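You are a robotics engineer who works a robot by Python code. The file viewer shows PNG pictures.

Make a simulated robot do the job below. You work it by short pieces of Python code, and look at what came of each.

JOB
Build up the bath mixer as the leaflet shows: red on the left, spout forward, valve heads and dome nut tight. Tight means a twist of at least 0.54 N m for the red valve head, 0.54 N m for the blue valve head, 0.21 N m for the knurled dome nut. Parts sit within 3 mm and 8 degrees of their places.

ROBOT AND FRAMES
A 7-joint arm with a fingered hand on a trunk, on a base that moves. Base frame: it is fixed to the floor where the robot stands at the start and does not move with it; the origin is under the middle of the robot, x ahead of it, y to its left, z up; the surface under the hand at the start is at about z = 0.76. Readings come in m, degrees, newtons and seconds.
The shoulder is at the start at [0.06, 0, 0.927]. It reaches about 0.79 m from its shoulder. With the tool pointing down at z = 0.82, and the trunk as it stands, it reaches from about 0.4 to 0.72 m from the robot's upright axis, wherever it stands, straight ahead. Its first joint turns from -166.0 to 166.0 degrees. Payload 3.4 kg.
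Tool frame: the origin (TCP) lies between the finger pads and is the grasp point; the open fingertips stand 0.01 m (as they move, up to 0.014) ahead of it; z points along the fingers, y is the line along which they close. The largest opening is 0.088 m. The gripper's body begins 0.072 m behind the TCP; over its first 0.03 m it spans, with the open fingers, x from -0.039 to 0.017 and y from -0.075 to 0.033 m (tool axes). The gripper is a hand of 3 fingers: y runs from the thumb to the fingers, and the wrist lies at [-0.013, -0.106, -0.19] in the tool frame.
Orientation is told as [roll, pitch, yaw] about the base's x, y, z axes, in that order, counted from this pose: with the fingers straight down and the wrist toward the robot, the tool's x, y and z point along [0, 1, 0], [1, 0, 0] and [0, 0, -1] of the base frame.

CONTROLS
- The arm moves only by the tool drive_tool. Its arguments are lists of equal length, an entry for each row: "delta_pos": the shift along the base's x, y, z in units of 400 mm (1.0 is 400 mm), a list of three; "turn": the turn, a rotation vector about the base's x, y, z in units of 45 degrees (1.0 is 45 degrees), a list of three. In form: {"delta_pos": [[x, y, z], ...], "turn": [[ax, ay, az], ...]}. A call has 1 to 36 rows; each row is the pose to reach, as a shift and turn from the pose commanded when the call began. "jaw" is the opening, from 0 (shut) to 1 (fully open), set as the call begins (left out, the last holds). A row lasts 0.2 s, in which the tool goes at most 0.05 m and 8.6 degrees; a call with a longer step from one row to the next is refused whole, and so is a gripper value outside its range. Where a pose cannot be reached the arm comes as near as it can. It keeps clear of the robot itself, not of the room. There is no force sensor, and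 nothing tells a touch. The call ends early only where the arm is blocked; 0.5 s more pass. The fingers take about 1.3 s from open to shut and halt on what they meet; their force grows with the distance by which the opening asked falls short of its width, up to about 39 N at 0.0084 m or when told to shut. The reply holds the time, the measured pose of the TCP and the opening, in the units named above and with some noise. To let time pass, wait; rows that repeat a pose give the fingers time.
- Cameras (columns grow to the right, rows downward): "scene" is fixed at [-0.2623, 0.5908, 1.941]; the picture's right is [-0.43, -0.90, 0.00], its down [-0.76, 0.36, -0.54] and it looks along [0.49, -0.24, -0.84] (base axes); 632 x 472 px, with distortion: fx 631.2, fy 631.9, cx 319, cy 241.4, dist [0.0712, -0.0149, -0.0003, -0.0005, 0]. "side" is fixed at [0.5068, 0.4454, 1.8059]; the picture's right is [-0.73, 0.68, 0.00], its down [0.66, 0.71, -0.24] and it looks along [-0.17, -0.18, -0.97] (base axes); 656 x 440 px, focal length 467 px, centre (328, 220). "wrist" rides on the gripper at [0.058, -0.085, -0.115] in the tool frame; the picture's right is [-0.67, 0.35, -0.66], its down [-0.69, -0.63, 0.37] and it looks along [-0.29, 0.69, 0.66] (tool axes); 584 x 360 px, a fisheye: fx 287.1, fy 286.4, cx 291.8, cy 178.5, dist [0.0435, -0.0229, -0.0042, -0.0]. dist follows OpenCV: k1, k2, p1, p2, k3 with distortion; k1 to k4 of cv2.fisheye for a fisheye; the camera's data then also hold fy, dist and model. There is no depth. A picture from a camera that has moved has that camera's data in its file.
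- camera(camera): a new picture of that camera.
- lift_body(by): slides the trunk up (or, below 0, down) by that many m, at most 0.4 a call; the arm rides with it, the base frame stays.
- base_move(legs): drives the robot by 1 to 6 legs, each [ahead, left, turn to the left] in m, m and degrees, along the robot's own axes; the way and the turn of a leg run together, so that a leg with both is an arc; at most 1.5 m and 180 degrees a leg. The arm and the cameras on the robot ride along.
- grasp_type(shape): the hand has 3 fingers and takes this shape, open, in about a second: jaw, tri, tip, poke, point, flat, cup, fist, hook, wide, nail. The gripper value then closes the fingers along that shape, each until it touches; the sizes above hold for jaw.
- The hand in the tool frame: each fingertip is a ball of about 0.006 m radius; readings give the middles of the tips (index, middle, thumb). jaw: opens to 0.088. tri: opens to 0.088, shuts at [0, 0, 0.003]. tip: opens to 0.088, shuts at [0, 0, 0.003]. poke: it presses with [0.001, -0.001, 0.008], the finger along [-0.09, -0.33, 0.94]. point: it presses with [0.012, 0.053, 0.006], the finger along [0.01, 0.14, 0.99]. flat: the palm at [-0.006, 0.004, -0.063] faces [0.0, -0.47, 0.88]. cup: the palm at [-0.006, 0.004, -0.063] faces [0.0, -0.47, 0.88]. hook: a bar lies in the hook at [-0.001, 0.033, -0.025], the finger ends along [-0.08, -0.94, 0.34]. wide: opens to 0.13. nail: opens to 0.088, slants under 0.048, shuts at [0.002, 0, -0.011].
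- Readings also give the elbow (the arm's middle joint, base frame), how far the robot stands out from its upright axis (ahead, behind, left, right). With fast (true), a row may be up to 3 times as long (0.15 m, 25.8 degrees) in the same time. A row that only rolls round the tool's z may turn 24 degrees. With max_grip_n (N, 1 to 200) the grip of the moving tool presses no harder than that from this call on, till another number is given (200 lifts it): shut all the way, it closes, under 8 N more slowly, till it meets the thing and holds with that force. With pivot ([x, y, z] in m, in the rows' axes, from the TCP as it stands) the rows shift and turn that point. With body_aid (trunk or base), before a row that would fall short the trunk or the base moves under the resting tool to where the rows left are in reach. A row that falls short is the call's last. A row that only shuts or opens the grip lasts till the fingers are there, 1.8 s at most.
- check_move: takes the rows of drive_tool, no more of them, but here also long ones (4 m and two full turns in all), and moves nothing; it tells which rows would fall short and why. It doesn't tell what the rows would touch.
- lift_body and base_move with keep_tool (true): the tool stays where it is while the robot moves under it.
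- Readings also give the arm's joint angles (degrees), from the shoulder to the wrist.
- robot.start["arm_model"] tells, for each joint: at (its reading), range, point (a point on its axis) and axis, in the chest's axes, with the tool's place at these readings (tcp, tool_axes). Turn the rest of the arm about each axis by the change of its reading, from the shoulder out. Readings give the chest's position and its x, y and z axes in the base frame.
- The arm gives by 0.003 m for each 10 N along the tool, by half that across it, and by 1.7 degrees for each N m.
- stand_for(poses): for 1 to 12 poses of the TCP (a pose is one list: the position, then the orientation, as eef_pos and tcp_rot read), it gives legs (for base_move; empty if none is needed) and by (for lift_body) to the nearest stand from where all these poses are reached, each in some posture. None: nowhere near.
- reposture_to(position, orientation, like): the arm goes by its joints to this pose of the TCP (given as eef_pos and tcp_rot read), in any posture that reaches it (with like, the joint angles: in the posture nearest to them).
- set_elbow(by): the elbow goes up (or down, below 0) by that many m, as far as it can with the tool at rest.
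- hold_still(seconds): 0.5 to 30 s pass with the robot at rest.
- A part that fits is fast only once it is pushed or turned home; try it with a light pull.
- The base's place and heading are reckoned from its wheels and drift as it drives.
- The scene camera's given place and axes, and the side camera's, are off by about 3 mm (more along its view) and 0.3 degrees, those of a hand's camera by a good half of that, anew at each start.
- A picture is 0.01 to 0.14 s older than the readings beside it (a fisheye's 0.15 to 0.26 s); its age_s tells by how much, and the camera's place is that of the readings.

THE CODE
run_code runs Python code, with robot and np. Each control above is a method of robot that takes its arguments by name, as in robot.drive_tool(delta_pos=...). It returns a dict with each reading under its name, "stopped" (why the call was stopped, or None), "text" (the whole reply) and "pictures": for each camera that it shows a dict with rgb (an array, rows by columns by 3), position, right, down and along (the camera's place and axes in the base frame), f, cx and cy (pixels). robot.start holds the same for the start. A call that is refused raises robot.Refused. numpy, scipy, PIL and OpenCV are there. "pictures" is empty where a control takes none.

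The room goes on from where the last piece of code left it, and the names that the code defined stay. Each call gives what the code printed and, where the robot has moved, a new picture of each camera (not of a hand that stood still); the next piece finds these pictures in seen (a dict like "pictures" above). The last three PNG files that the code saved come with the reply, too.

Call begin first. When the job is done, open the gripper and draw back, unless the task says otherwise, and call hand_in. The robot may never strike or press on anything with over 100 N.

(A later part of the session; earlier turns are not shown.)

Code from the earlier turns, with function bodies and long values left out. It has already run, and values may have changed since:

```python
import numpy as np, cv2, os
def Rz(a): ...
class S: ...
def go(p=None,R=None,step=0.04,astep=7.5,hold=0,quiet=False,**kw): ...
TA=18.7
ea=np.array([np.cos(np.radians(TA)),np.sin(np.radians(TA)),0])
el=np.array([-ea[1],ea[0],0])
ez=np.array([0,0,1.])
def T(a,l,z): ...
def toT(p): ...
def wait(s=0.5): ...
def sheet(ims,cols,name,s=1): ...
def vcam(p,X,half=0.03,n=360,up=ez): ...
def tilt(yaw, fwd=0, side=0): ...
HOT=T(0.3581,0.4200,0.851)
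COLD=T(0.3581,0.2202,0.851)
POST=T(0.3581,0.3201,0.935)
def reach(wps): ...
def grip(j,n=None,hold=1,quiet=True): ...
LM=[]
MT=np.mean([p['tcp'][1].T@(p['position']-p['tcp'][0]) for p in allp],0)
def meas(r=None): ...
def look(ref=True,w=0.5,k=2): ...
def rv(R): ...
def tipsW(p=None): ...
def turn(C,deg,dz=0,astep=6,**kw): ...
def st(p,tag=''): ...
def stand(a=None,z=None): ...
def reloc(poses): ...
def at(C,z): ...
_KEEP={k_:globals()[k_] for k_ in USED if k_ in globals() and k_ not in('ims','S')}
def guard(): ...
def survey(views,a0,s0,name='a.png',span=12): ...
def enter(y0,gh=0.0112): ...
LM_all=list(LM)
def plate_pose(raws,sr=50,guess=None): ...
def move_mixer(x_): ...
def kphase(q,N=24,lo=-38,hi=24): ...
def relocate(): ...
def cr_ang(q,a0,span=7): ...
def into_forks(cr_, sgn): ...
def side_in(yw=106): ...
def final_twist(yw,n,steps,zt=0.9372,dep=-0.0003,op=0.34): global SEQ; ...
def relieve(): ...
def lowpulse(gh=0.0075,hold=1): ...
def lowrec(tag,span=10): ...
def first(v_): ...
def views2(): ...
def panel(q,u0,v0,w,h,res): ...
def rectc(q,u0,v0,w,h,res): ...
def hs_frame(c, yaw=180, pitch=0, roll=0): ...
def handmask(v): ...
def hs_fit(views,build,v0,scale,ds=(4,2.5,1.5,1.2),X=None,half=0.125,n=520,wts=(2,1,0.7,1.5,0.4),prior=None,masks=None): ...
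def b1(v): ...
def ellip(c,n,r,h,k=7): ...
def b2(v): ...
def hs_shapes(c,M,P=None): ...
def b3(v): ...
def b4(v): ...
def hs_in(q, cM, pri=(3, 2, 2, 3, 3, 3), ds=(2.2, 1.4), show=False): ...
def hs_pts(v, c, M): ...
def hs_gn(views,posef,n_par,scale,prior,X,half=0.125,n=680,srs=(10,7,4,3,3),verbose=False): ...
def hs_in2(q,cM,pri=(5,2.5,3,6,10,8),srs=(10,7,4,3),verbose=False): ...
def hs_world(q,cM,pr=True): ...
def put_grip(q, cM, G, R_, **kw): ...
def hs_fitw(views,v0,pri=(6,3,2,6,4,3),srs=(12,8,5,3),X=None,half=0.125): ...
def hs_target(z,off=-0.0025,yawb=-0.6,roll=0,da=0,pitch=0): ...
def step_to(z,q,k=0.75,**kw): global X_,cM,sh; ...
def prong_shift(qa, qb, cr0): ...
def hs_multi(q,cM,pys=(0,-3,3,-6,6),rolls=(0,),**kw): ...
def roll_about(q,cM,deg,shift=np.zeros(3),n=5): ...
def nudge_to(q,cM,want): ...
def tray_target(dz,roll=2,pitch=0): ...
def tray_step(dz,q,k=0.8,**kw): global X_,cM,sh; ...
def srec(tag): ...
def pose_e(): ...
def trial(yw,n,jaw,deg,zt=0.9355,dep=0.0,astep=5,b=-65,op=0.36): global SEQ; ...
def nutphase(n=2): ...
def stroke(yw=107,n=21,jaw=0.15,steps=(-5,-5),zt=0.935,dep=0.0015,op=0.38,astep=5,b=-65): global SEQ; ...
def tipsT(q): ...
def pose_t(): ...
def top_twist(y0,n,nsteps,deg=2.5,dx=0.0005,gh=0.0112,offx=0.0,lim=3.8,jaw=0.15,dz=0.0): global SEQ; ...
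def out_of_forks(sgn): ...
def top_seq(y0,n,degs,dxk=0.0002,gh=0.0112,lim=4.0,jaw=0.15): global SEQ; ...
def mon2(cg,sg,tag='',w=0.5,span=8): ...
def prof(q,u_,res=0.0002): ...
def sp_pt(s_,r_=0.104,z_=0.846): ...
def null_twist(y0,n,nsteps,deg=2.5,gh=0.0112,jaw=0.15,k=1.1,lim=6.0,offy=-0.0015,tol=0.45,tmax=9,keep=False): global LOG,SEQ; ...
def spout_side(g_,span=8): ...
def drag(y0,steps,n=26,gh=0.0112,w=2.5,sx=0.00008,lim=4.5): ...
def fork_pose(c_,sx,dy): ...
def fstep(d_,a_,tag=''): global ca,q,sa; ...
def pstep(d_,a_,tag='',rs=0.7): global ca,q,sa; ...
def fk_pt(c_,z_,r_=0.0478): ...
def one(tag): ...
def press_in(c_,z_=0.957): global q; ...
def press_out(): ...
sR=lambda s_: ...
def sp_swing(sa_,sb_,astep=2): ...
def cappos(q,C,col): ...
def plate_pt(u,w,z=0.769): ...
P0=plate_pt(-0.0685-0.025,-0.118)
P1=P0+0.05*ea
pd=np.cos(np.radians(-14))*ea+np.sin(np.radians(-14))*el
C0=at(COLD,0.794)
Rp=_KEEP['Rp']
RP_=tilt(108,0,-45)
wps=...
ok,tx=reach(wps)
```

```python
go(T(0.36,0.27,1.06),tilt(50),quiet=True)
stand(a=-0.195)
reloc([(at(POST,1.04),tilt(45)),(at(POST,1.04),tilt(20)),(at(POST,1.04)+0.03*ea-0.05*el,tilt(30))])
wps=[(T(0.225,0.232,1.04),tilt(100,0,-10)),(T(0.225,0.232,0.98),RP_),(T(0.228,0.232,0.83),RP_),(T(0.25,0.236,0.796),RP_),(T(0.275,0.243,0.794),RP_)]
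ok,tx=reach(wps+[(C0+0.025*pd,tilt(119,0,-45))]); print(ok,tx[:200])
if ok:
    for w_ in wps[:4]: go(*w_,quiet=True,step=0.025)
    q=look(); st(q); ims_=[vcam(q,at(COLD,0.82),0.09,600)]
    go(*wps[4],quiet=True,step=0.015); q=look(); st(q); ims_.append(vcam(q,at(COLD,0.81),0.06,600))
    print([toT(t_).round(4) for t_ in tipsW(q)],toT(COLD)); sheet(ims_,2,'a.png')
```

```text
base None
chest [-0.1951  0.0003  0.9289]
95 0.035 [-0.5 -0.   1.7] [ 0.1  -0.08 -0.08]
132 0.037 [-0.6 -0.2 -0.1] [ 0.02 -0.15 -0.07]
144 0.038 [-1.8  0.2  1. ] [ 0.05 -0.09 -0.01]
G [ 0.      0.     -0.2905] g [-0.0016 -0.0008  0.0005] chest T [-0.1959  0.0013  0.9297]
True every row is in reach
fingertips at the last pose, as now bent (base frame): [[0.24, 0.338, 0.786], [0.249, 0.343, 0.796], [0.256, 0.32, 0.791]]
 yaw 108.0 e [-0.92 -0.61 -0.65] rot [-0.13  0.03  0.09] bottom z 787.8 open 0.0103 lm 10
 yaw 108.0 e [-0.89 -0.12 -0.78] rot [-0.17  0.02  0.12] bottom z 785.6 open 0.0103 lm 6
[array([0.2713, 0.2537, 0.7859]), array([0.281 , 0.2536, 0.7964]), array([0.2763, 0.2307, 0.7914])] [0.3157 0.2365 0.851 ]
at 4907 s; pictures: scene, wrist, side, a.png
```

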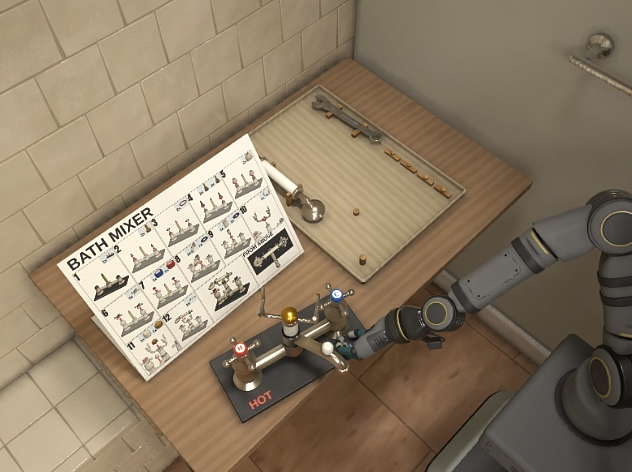

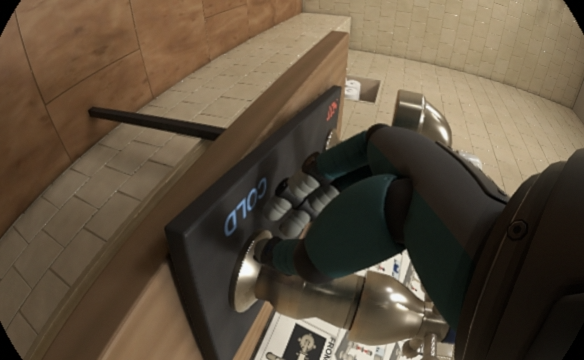

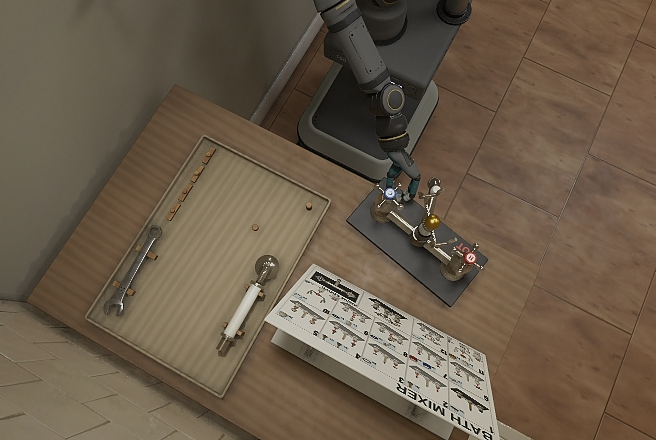

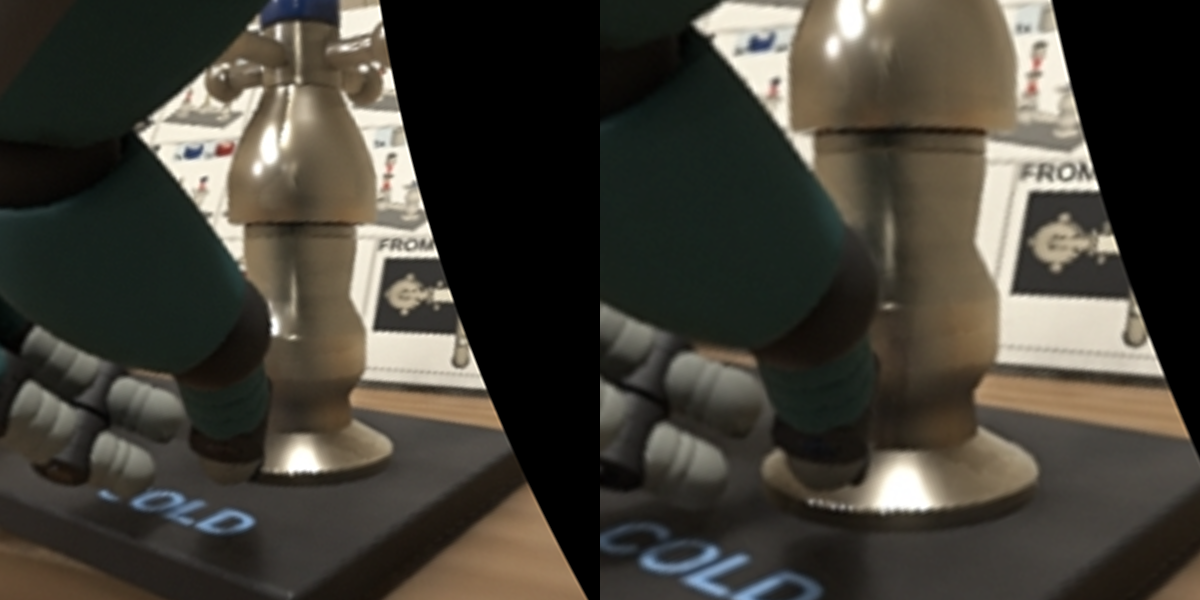

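```python
def caps_side(Hh,Cc):
    sd=robot.camera(camera='side')['pictures']['side']
    return cappos(sd,Hh,'r')[0],cappos(sd,Cc,'b')[0]
h0,c0_s=caps_side(HOT,COLD); hb=h0-at(HOT,0.908); cb=c0_s-at(COLD,0.908); print('bias',(hb*1000).round(1),(cb*1000).round(1))
Pc=T(0.290,0.2395,0.794); go(Pc,RP_,quiet=True,step=0.004)
off_=Pc-at(COLD,0.794); Cn=COLD.copy(); Hn=HOT.copy()
for f_ in (0.35,0.7):
    Ct=at(COLD,0.794)+f_*(0.044*ea-0.015*el); Q=Rz(11*f_)
    go(Ct+Q@off_,Q@RP_,quiet=True,step=0.003,astep=2); wait(0.3)
    h1,c1=caps_side(Hn,at(Ct,0.9)); Hn=h1-hb; Cn=c1-cb; d_=Hn-Cn
    ft=np.array(S.last['fingertips'])*1000
    print(f_,S.last['stopped'],'hot',toT(Hn).round(4),'cold',toT(Cn).round(4),'MA %.1f'%(np.degrees(np.arctan2(d_[1],d_[0]))-TA-90),'give',((meas()[0]-S.p)*1000).round(1),ft.round(1).tolist())
    if S.last['stopped'] or abs(ft[2,0])>6: break
```

```text
bias [ 3.7 -0.1  0. ] [-1.3  2.3  0. ]
Traceback (most recent call last):
  File "code539", line 9, in <module>
    go(Ct+Q@off_,Q@RP_,quiet=True,step=0.003,astep=2); wait(0.3)
                                                       ~~~~^^^^^
  File "code8", line 12, in wait
    S.last=robot.hold_still(seconds=s); return S.last
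           ~~~~~~~~~~~~~~~~^^^^^^^^^^^
Refused: 0.3 is not a number from 0.5 to 30
at 4910 s; pictures: scene, wrist, side
```

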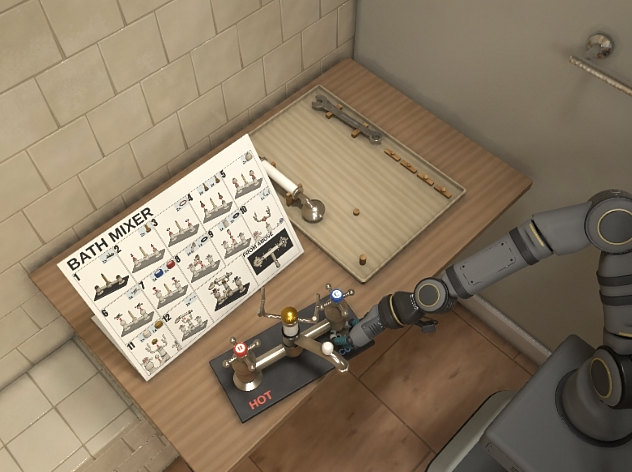

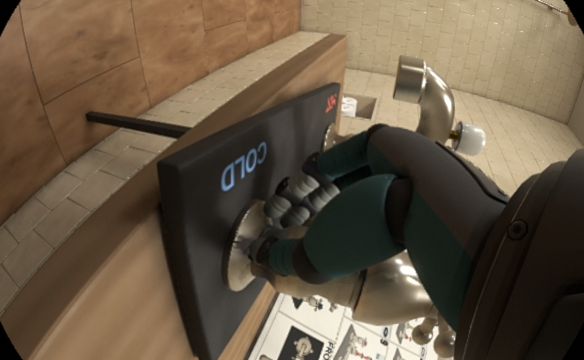

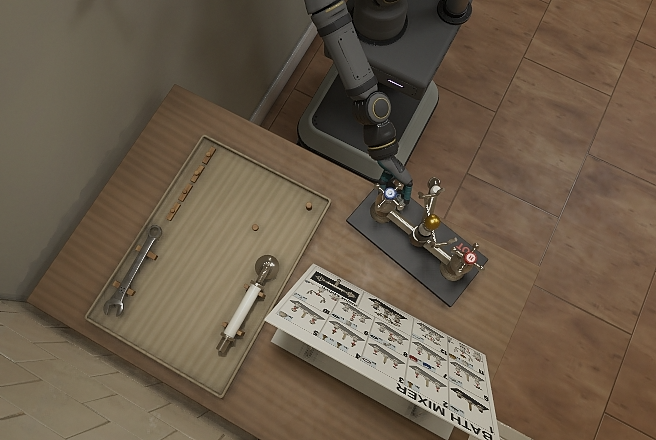

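```python
q=look(ref=False); print(S.last['stopped'],'give (a,l,z)',((toT(q['tool'][0])-toT(S.p))*1000).round(1),'tool',(S.R.T@(q['tool'][0]-S.p)*1000).round(1),rv(q['tool'][1]@S.R.T).round(2)); print(S.last['fingertips'],[toT(t_).round(4) for t_ in tipsW(q)])
h1,c1=caps_side(HOT,COLD); print(toT(h1-hb).round(4),toT(c1-cb).round(4))
sheet([vcam(q,at(COLD,0.81),0.06,700)],1,'a.png')
```

```text
None give (a,l,z) [-10.2   5.4   2.1] tool [ 5.5  5.9 -8.4] [-0.16  0.42  0.57]
[[0.0067, 0.0123, 0.0042], [-0.0072, 0.0149, 0.0039], [0.0027, -0.0143, 0.004]] [array([0.2925, 0.2501, 0.7884]), array([0.302 , 0.2533, 0.7984]), array([0.2969, 0.2237, 0.7913])]
[0.36   0.4316 0.908 ] [0.3168 0.2359 0.908 ]
at 4911 s; pictures: scene, wrist, side, a.png
```

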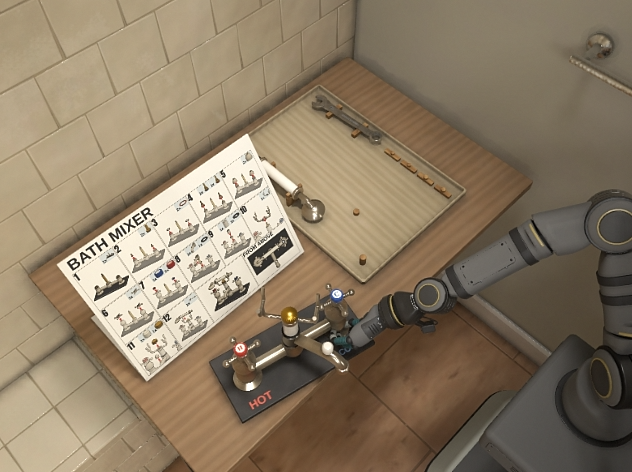

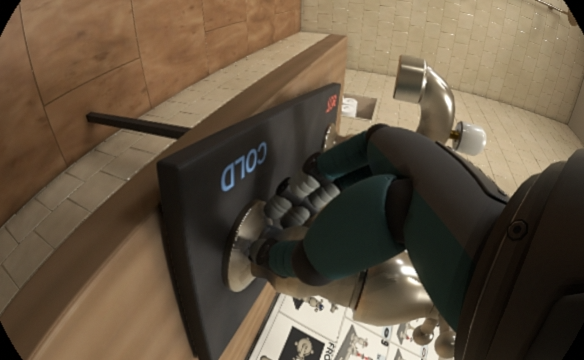

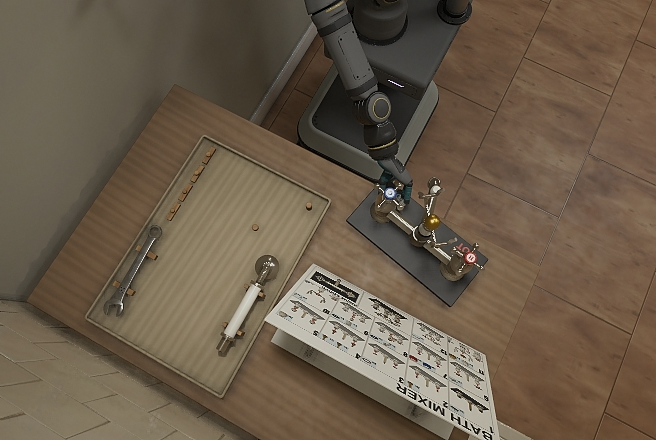

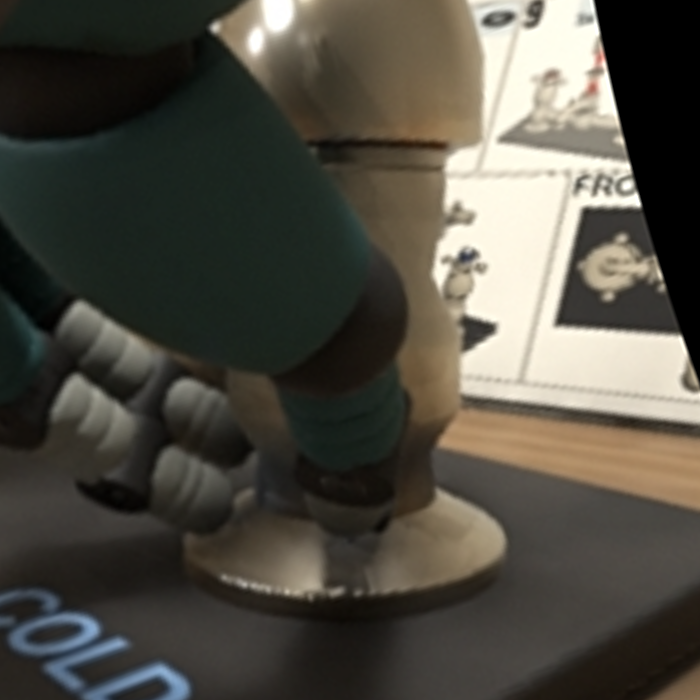

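```python
def force():
    q=look(ref=False,k=1); e_=S.R.T@(q['tool'][0]-S.p); F=S.R@(e_/np.array([0.00015,0.00015,0.0003])); return q,-np.array([F@ea,F@el,F[2]])
def where():
    global Hn,Cn
    h1,c1=caps_side(Hn,Cn); Hn=h1-hb; Cn=c1-cb; d_=Hn-Cn
    return np.degrees(np.arctan2(d_[1],d_[0]))-TA-90
go(S.p+0.0045*el-0.002*ea,S.R,quiet=True,step=0.002); q,F=force(); ma_=where(); print('F',F.round(0),'MA %.1f'%ma_,toT(Cn).round(4))
for k_ in range(4):
    if np.linalg.norm(F)>65 or S.last['stopped']: print('limit'); break
    lat=np.clip((F[1]+0.2*abs(F[0]))*0.00015*0.7,-0.002,0.002)
    Rn=tilt(111.9+max(0,ma_+12.6-3.9),0,-45)
    go(S.p+0.005*ea-(lat+0.0008)*el,Rn,quiet=True,step=0.002); q,F=force(); ma_=where()
    print('F',F.round(0),'MA %.1f'%ma_,'cold',toT(Cn).round(4),'hot',toT(Hn).round(4),(np.array(S.last['fingertips'])*1000).round(1).tolist())
```

```text
F [ 34. -10.   6.] MA -12.1 [0.3176 0.2346 0.908 ]
F [69. -6. 13.] MA -12.4 cold [0.3171 0.2353 0.908 ] hot [0.3604 0.4318 0.908 ] [[5.6, 3.0, -0.4], [-7.3, 15.3, 3.6], [2.7, -13.1, 2.0]]
limit
at 4914 s; pictures: scene, wrist, side
```

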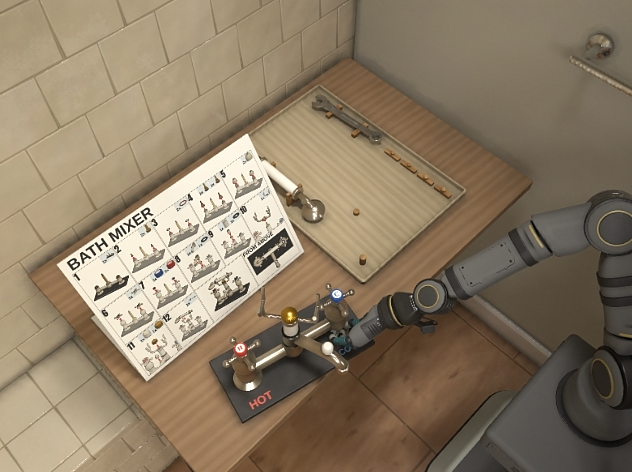

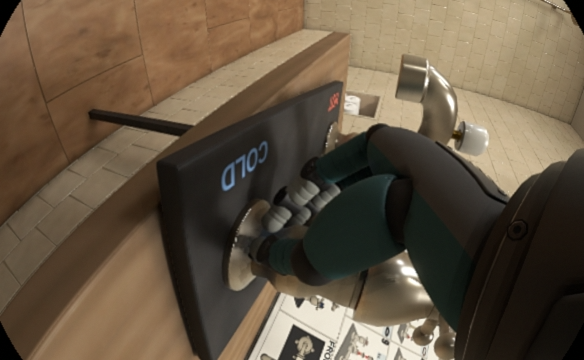

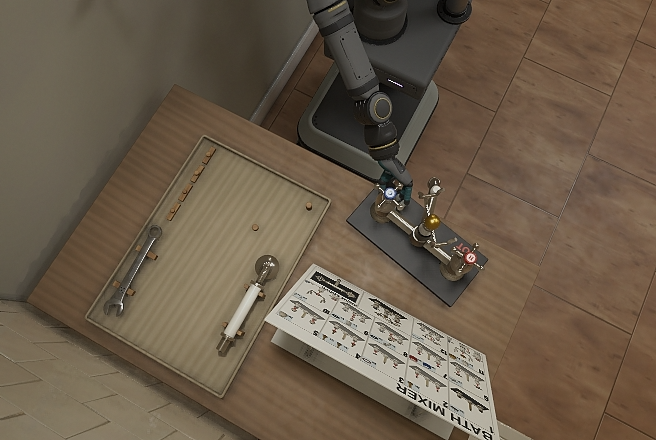

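```python
go(S.p-0.014*ea,S.R,quiet=True,step=0.004); go(T(0.265,0.24,0.80),RP_,quiet=True,step=0.012); q,F=force(); print(F.round(0),S.last['fingertips'])
RL_=tilt(100,0,-70)
wps=[(T(0.22,0.225,0.81),RP_),(T(0.205,0.23,0.79),RL_),(T(0.205,0.23,0.765),RL_)]
for w_ in wps: print(toT(w_[0]).round(3),'cam',toT(w_[0]+w_[1]@MT).round(3),'wrist',toT(w_[0]+w_[1]@np.array([-0.013,-0.106,-0.19])).round(3))
ok,tx=reach(wps); print(ok,tx[:200])
sheet([vcam(q,plate_pt(-0.0685,-0.13,0.765),0.06,900)],1,'a.png')
```

```text
[11. -6. 14.] [[0.007, 0.0108, 0.004], [-0.0075, 0.0115, 0.0027], [0.0, -0.012, 0.0036]]
[0.22  0.225 0.81 ] cam [0.099 0.143 0.849] wrist [0.094 0.121 0.954]
[0.205 0.23  0.79 ] cam [0.069 0.167 0.774] wrist [0.017 0.152 0.867]
[0.205 0.23  0.765] cam [0.069 0.167 0.749] wrist [0.017 0.152 0.842]
False would fall short: row 2, 3 (row 2: joint 4 at its end (1 is at the shoulder); short by 0.015 m and 15.0 degrees; the last pose is in reach with the trunk moved by 0.05 m; with body_aid the robot looks
at 4917 s; pictures: scene, wrist, side, a.png
```

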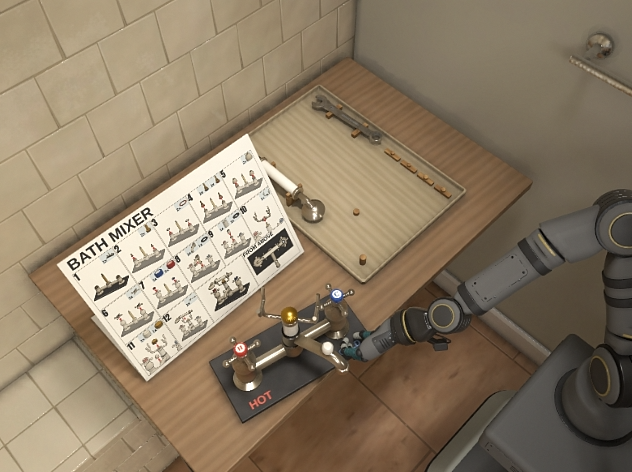

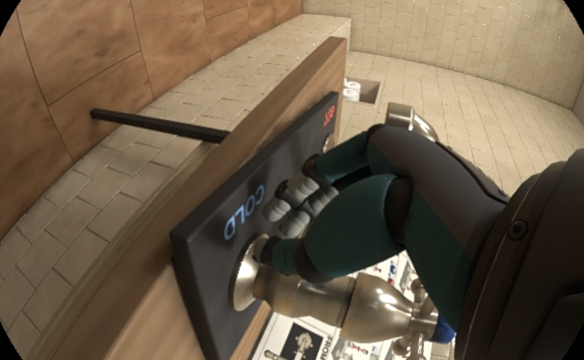

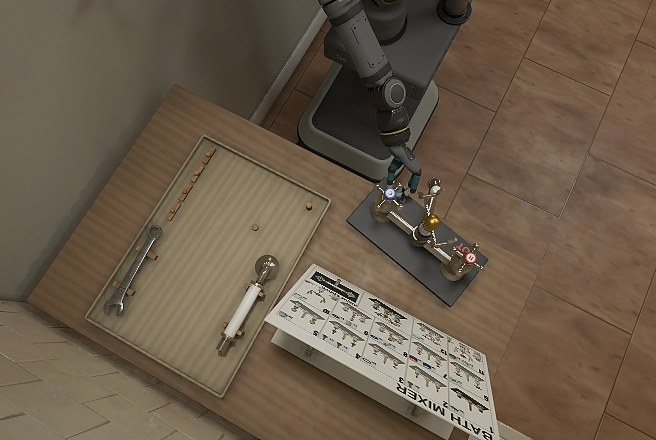

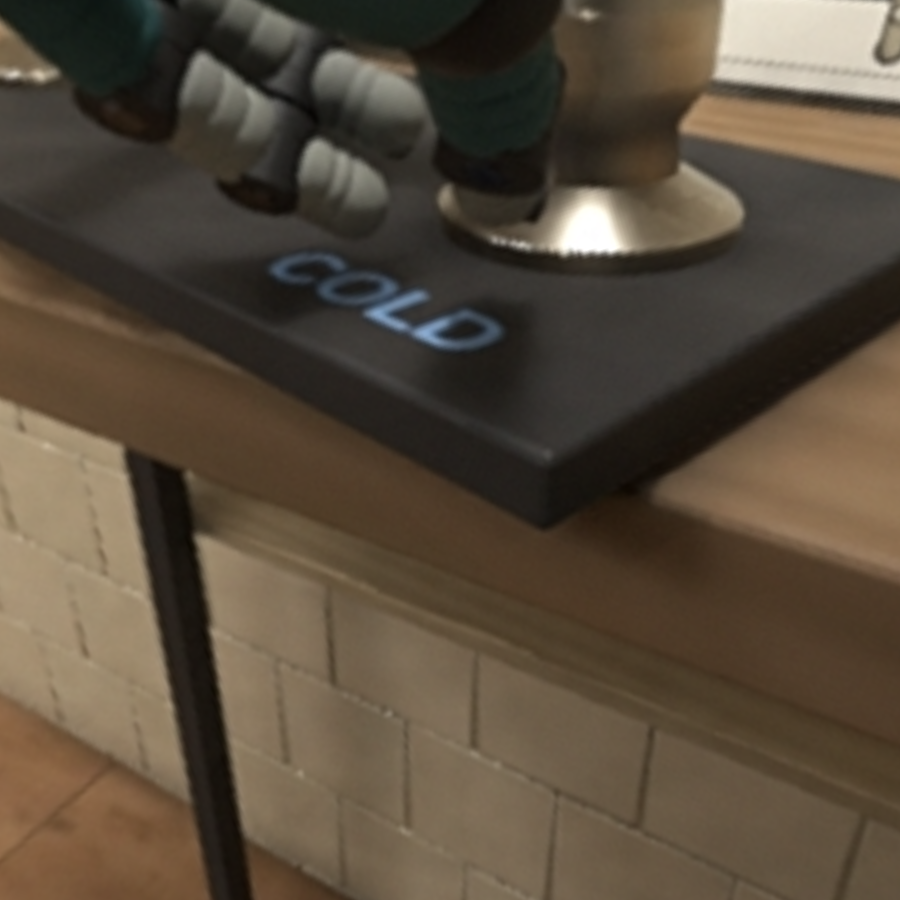

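```python
RL_=tilt(135,0,-60)
wps=[(T(0.235,0.225,0.81),RP_),(T(0.215,0.215,0.80),tilt(125,0,-52)),(T(0.205,0.215,0.775),RL_),(T(0.205,0.215,0.752),RL_)]
for w_ in wps: print(toT(w_[0]).round(3),'cam',toT(w_[0]+w_[1]@MT).round(3),'wrist',toT(w_[0]+w_[1]@np.array([-0.013,-0.106,-0.19])).round(3))
ok,tx=reach(wps); print(ok,tx[:200])
if ok:
    for w_ in wps[:3]: go(*w_,quiet=True,step=0.015)
    qa=look(ref=False,k=4)
    go(*wps[3],quiet=True,step=0.015); qb=look(ref=False,k=4)
    ims_=[vcam(q_,plate_pt(-0.055,-0.125,0.763),0.045,900) for q_ in (qa,qb)]
    sheet([(255*(i_['rgb']/255.)**0.6).astype(np.uint8) for i_ in ims_],2,'a.png')
```

```text
[0.235 0.225 0.81 ] cam [0.114 0.143 0.849] wrist [0.109 0.121 0.954]
[0.215 0.215 0.8  ] cam [0.12  0.101 0.824] wrist [0.109 0.073 0.927]
[0.205 0.215 0.775] cam [0.129 0.085 0.781] wrist [0.11  0.05  0.881]
[0.205 0.215 0.752] cam [0.129 0.085 0.758] wrist [0.11  0.05  0.858]
True every row is in reach
fingertips at the last pose, as now bent (base frame): [[0.117, 0.279, 0.743], [0.122, 0.283, 0.757], [0.136, 0.264, 0.75]]
at 4922 s; pictures: scene, wrist, side, a.png
```

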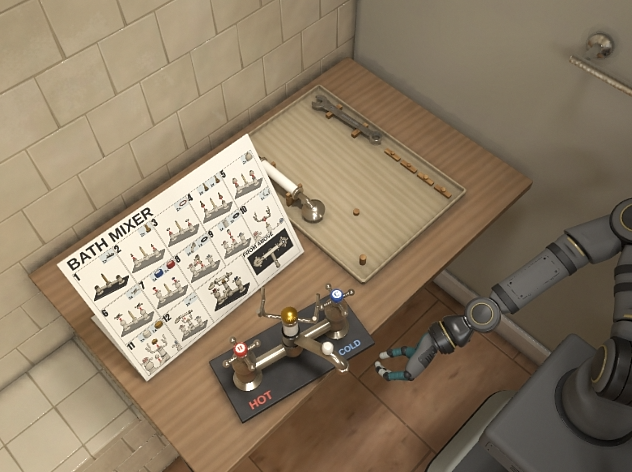

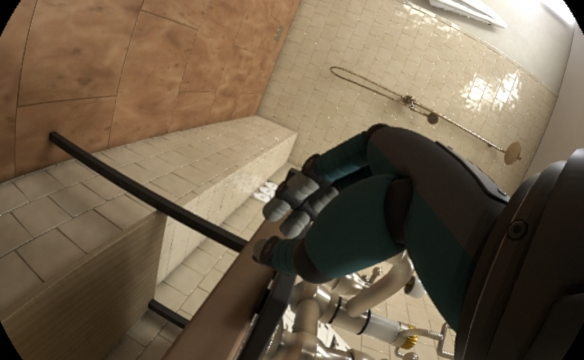

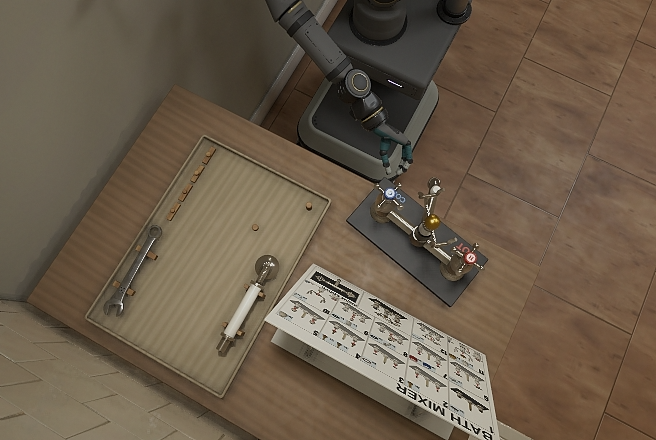

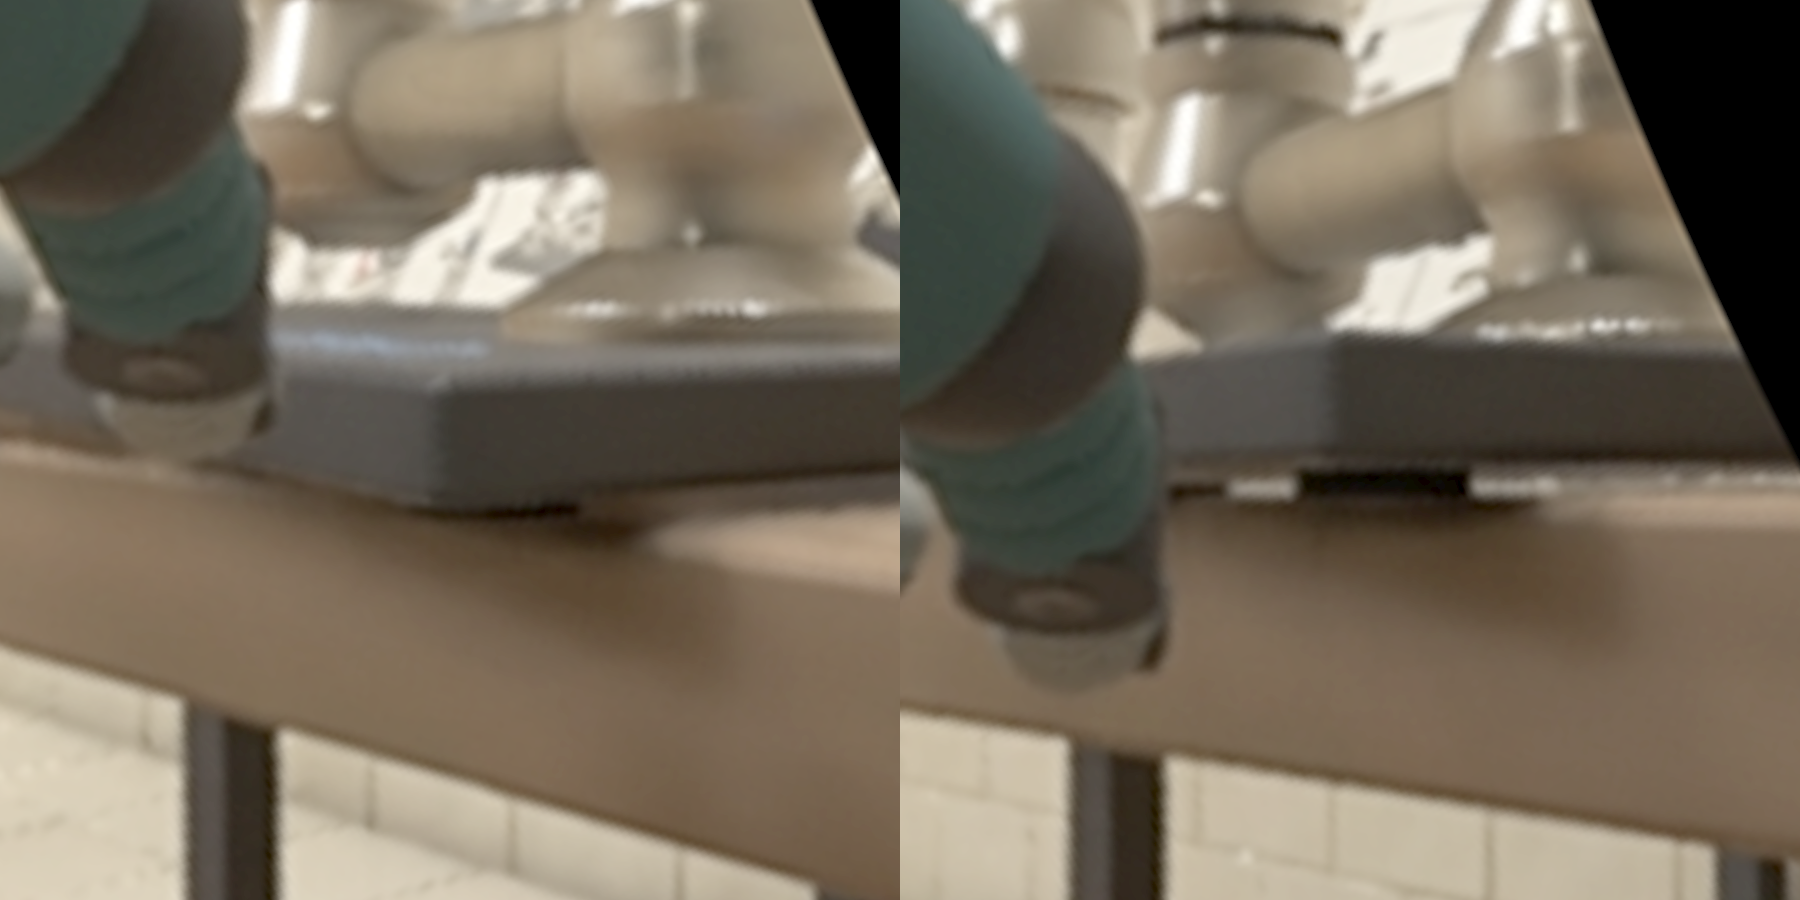

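```python
for w_ in [(T(0.205,0.215,0.775),RL_),(T(0.215,0.215,0.80),tilt(125,0,-52)),(T(0.235,0.228,0.805),RP_),(T(0.278,0.242,0.793),RP_)]: go(*w_,quiet=True,step=0.015)
go(T(0.284,0.2405,0.793),RP_,quiet=True,step=0.003)
Fb=np.mean([force()[1] for _ in range(3)],0); print('bias',Fb.round(0))
def rep_(tag):
    global q,F,ma_
    q,F=force(); F=F-Fb; ma_=where()
    print(tag,'F',F.round(0),'MA %.1f'%ma_,'cold',toT(Cn)[:2].round(4),'hot',toT(Hn)[:2].round(4),(np.array(S.last['fingertips'])*1000).round(0).astype(int).tolist(),S.last['stopped'] or '')
go(T(0.296,0.2385,0.795),RP_,quiet=True,step=0.002); rep_('touch')
go(T(0.299,0.2380,0.799),RP_,quiet=True,step=0.002); rep_('lift')
for k_ in range(4):
    if np.linalg.norm(F)>62 or S.last['stopped']: print('limit'); break
    lat=np.clip((F[1]+0.2*abs(F[0]))*0.00015*0.7,-0.0015,0.0015); up=np.clip((28-F[2])*0.0002*0.7,-0.002,0.002)
    go(S.p+0.0025*ea-(lat+0.0004)*el+up*ez,tilt(108+max(0,ma_+12.6),0,-45),quiet=True,step=0.002); rep_(str(k_))
```

```text
bias [ 0. -3. -1.]
touch F [18. -6.  7.] MA -12.2 cold [0.3174 0.2352] hot [0.3598 0.4312] [[7, 11, 4], [-7, 13, 4], [1, -12, 3]] 
lift F [ 32. -10.  24.] MA -12.2 cold [0.3173 0.2357] hot [0.3596 0.4313] [[6, 11, 2], [-7, 13, 4], [1, -13, 2]] 
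0 F [ 47. -16.  36.] MA -12.3 cold [0.3171 0.2353] hot [0.3598 0.4315] [[6, 11, 2], [-8, 13, 4], [0, -13, 3]] 
1 F [44. -8. 23.] MA -12.4 cold [0.3173 0.2354] hot [0.3605 0.4316] [[6, 11, 2], [-6, 12, 3], [1, -14, 4]] 
2 F [ 54. -12.  31.] MA -11.1 cold [0.3214 0.2346] hot [0.3602 0.4321] [[6, 11, 2], [-8, 12, 4], [0, -14, 3]] 
limit
at 4937 s; pictures: scene, wrist, side
```

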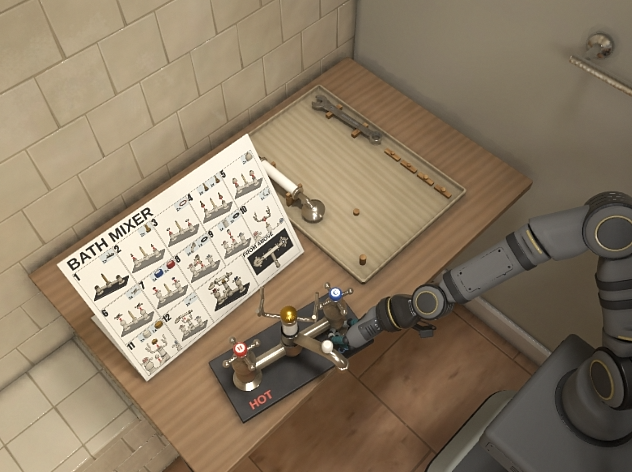

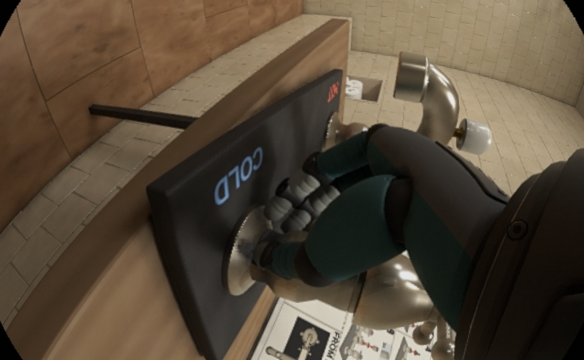

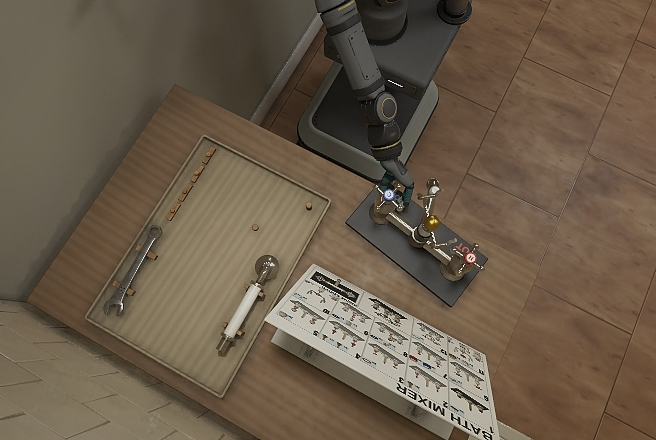

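```python
for k_ in range(12):
    lat=np.clip((F[1]+0.15*abs(F[0]))*0.00015*0.6,-0.001,0.001); up=np.clip((30-F[2])*0.0002*0.5,-0.001,0.001)
    ma0=ma_
    go(S.p+0.003*ea-(lat+0.0004)*el+up*ez,tilt(108+max(0,ma_+12.6)+0.8,0,-45),quiet=True,step=0.0015); rep_(str(k_))
    ft=np.array(S.last['fingertips'])*1000
    if np.linalg.norm(F)>75 or S.last['stopped'] or ft[1,1]>18 or ft[2,1]<-18: print('limit'); break
    if ma_>-1.8: break
go(S.p-0.012*ea-0.005*ez,S.R,quiet=True,step=0.003); rep_('back')
```

```text
0 F [44. -7. 34.] MA -9.6 cold [0.3262 0.2336] hot [0.3594 0.4305] [[6, 11, 2], [-10, 13, 4], [-1, -14, 3]] 
1 F [51.  0. 24.] MA -9.5 cold [0.3269 0.2342] hot [0.3597 0.4306] [[6, 11, 2], [-4, 11, 3], [0, -13, 4]] 
2 F [62.  1. 36.] MA -8.9 cold [0.3288 0.2325] hot [0.3596 0.4289] [[6, 11, 2], [-6, 11, 3], [0, -12, 3]] 
3 F [ 61. -35.  41.] MA -7.6 cold [0.3352 0.233 ] hot [0.3618 0.4313] [[6, 11, 2], [-10, 8, 1], [3, -13, 4]] 
limit
back F [10. -0.  4.] MA -7.5 cold [0.3351 0.2323] hot [0.3615 0.4317] [[6, 11, 2], [-8, 9, 3], [-1, -12, 3]]
at 4946 s; pictures: scene, wrist, side
```

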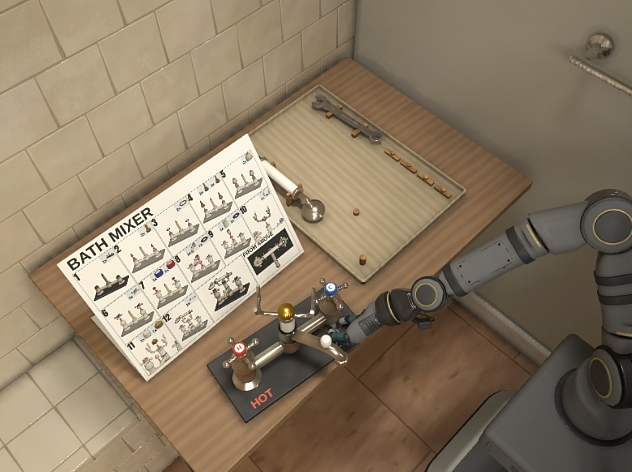

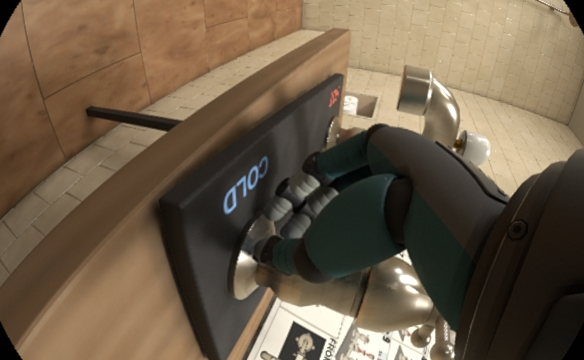

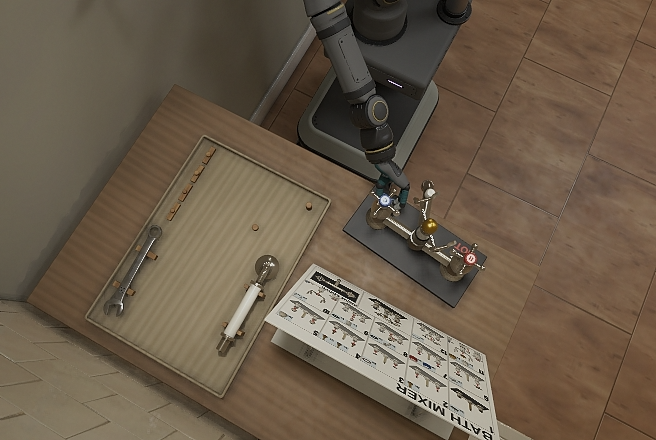

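```python
for w_ in [(T(0.275,0.236,0.797),S.R),(T(0.245,0.232,0.815),S.R),(T(0.235,0.232,0.86),RP_),(T(0.235,0.232,0.98),RP_),(T(0.25,0.24,1.05),tilt(100,0,-10)),(T(0.27,0.27,1.06),tilt(50))]: go(*w_,quiet=True,step=0.02)
grip(0.42,n=15)
d_=Hn-Cn; mid=(Hn+Cn)/2-POST; move_mixer([mid[0],mid[1],ma_-S.MA])
stand(a=-0.06)
LM[:]=[l_ for l_ in LM_all if l_[0]==0]
reloc([(at(POST,1.04),tilt(45)),(at(POST,1.04),tilt(20)),(at(POST,1.04)+0.03*ea-0.05*el,tilt(30))])
LM[:]=LM_all
qs_=relocate(); x_,qs_=plate_pose(qs_); move_mixer(x_)
cr_,sa_,kc_=survey(qs_[:2],S.MA-39.7,S.MA+25.6,span=10)
print('rel. mixer: cradle %.1f spout %.1f'%(cr_[0]-S.MA,sa_-S.MA))
```

```text
post [0.3483 0.332  0.935 ] from start [-9.8 11.9  0. ] MA -7.55
base None
chest [-0.0639  0.0026  0.9304]
88 0.041 [ 2.1 -1.3  0.6] [ 0.06 -0.03 -0.03]
125 0.034 [ 1.4 -0.8 -0.5] [-0.04 -0.18 -0.06]
131 0.032 [ 1.2 -1.3 -0.9] [ 0.04 -0.09  0.01]
G [ 0.      0.     -0.3169] g [-0.0002 -0.0019  0.0003] chest T [-0.0633  0.0012  0.9302]
view 85 plate marks 17
view 41 plate marks 18
view 119 plate marks 17
shift a,l mm [-1.06  1.25] rot -0.28 med res 0.22
post [0.3473 0.3333 0.935 ] from start [-10.8  13.2   0. ] MA -7.83
view 85 plate marks 17
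view 39 plate marks 18
view 119 plate marks 18
shift a,l mm [ 0.06 -0.03] rot 0.03 med res 0.25
post [0.3473 0.3332 0.935 ] from start [-10.8  13.1   0. ] MA -7.80
cradle ang -47.3 lean a -0.0 l -0.1 score 0.45
spout ang 17.6 r 80.0 knob z 883.2 score 0.77
rel. mixer: cradle -39.5 spout 25.4
at 4969 s; pictures: scene, wrist, side, a.png
```

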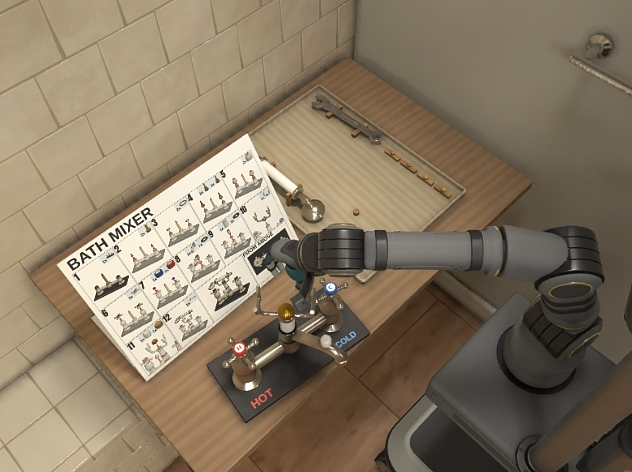

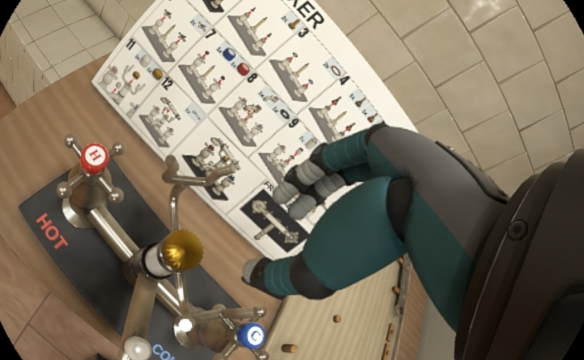

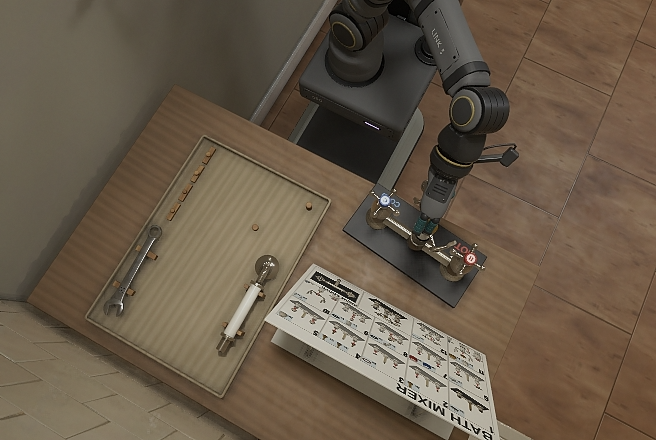

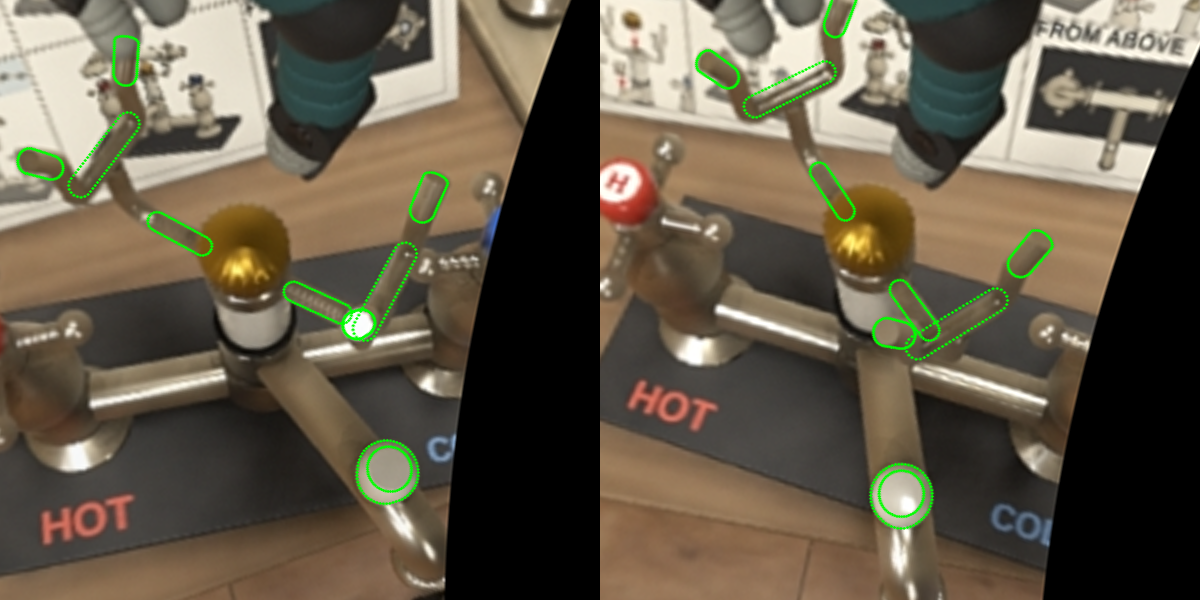

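```python
def nutread(y0,n=2):
    q=enter(y0,0.0125); p_=[kphase(q)[0]]
    for _ in range(n): q=look(); p_.append(kphase(q)[0])
    go(at(POST,1.018),S.R,step=0.02,quiet=True)
    z_=np.mean(np.exp(1j*np.radians(24*np.array(p_)))); ph=(np.degrees(np.angle(z_))/24-(S.MA+1.29)-4.83+7.5)%15-7.5
    print('nut phase',np.round(p_,2),'=> %.2f deg short of the old stop'%ph); return q,ph
q,ph=nutread(17)
S.sa=17.6
q,ca,sa=into_forks(-47.3,1)
turn(at(POST,0),6,astep=1); q,ca,sa=mon2(ca+5,sa+1,'ccw',span=5)
out_of_forks(1)
q,ph=nutread(17); print(cr_ang(q,ca,5))
```

```text
open: nut z 926.52 x 0.4 s 0.51
nut phase [-0.17 -0.25 -0.21] => 1.47 deg short of the old stop
in yaw 61.4 lag 0.15 (read 0.08 -> 0.08) tilt [-0.05 -0.02] e [-0.1  0.6  0.1] | cradle -48.0 (0.41) spout 18.2 phase 0.8 (0.012) | tips x [ 6.6 -6.6  0.6] y [ 47.6  47.1 -49.5]
off yaw 65.0 lag -0.06 (read -0.12 -> -0.02) tilt [ 0.39 -0.3 ] e [0.3 0.6 0.8] | cradle -47.8 (0.40) spout 18.7 phase 1.3 (0.007) | tips x [ 6.6 -6.6  0.6] y [ 47.6  47.1 -49.5]
ccw yaw 71.0 lag 0.00 lm 52 | cradle -40.5 (0.43) spout 21.2 phase -7.1 (0.007) | tips x [ 7.  -6.6  0.6] 
open: nut z 926.50 x 0.4 s 0.53
nut phase [-6.52 -6.56 -6.69] => -4.91 deg short of the old stop
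(np.float64(-40.55), np.float64(0.5396372318267822))
at 4996 s; pictures: scene, wrist, side
```

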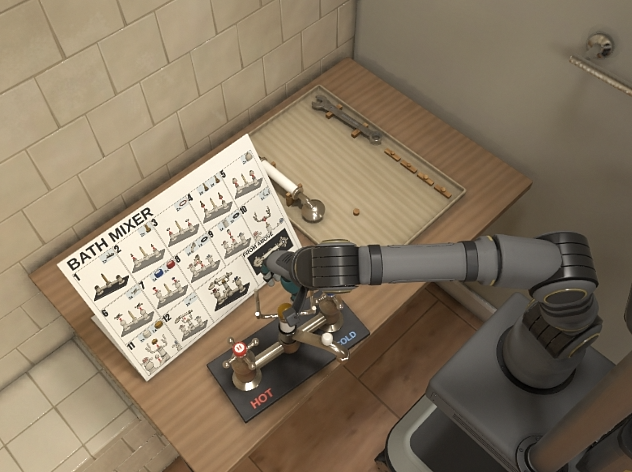

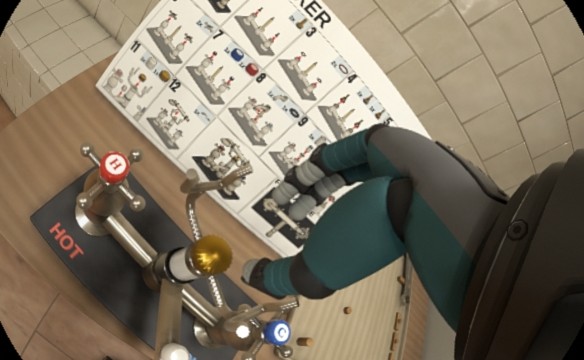

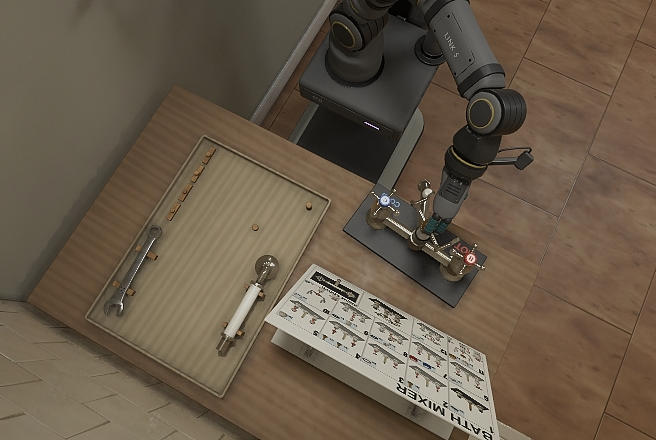

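```python
sa=21.2
e_,ft=press_in(-40.5,0.957)
go(at(POST,0.9535),S.R,step=0.002,quiet=True); e_,ft=pstep(0,1,'30N')
for k_ in range(6):
    if abs(ft[2,1]+49)>3.5 or abs(ft[:2,1]-48).max()>4 or S.last['stopped']: print('slid'); break
    e_,ft=pstep(5,1.5,str(k_),rs=0.3)
```

```text
in yaw 68.2 rot [-0.16  0.17  0.06] e [0.1 0.2 0.1] z 969.9 | cradle -38.8 (0.49) spout 21.5 phase -5.0 (0.006) | tips x [ 6.7 -6.2 -0.7] y [ 48.1  48.6 -48.6] 
press yaw 68.2 rot [-0.49  0.16  0.16] e [ 0.1  0.4 -5.7] z 962.7 | cradle -38.8 (0.46) spout 21.9 phase 7.3 (0.013) | tips x [ 6.7 -7.  -0.7] y [ 48.1  48.6 -48.6] 
30N yaw 68.2 rot [-0.68  0.18  0.17] e [ 0.2 -0.6 -8.9] z 962.4 | cradle -39.5 (0.47) spout 22.1 phase 7.3 (0.011) | tips x [ 6.7 -7.   0.4] y [ 48.1  48.6 -48.9] 
0 yaw 73.2 rot [-0.4   0.42  0.11] e [-0.3 -0.1 -8.9] z 962.4 | cradle -36.8 (0.47) spout 23.3 phase -3.3 (0.004) | tips x [ 7.1 -7.  -0.2] y [ 47.9  48.6 -48.9] 
1 yaw 78.2 rot [-0.35  0.27  0.36] e [ 0.1 -0.8 -8.5] z 962.0 | cradle -32.0 (0.48) spout 24.5 phase -0.3 (0.008) | tips x [ 7.4 -7.   0.8] y [ 47.5  48.6 -49.1] 
2 yaw 83.2 rot [-0.38  0.36  0.12] e [ 0.2 -0.6 -8.6] z 962.1 | cradle -27.0 (0.43) spout 26.4 phase 4.9 (0.009) | tips x [ 7.4 -7.  -0.3] y [ 47.5  48.6 -49.5] 
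3 yaw 88.2 rot [-0.33  0.11  0.08] e [-0.5 -0.8 -8.6] z 962.1 | cradle -23.2 (0.44) spout 27.6 phase 7.4 (0.009) | tips x [ 7.4 -7.  -0.3] y [ 47.5  48.6 -49.5] 
4 yaw 93.2 rot [-0.23  0.26  0.23] e [ 0.6 -0.2 -8.8] z 962.3 | cradle -16.8 (0.47) spout 30.4 phase -2.3 (0.006) | tips x [ 7.4 -7.  -0.2] y [ 47.5  48.6 -48.3] 
5 yaw 98.2 rot [-0.35  0.11  0.01] e [ 0.3 -0.8 -8.4] z 961.9 | cradle -12.8 (0.46) spout 34.1 phase -0.6 (0.004) | tips x [ 7.4 -6.9  0. ] y [ 47.5  49.9 -49.8]
at 5018 s; pictures: scene, wrist, side
```

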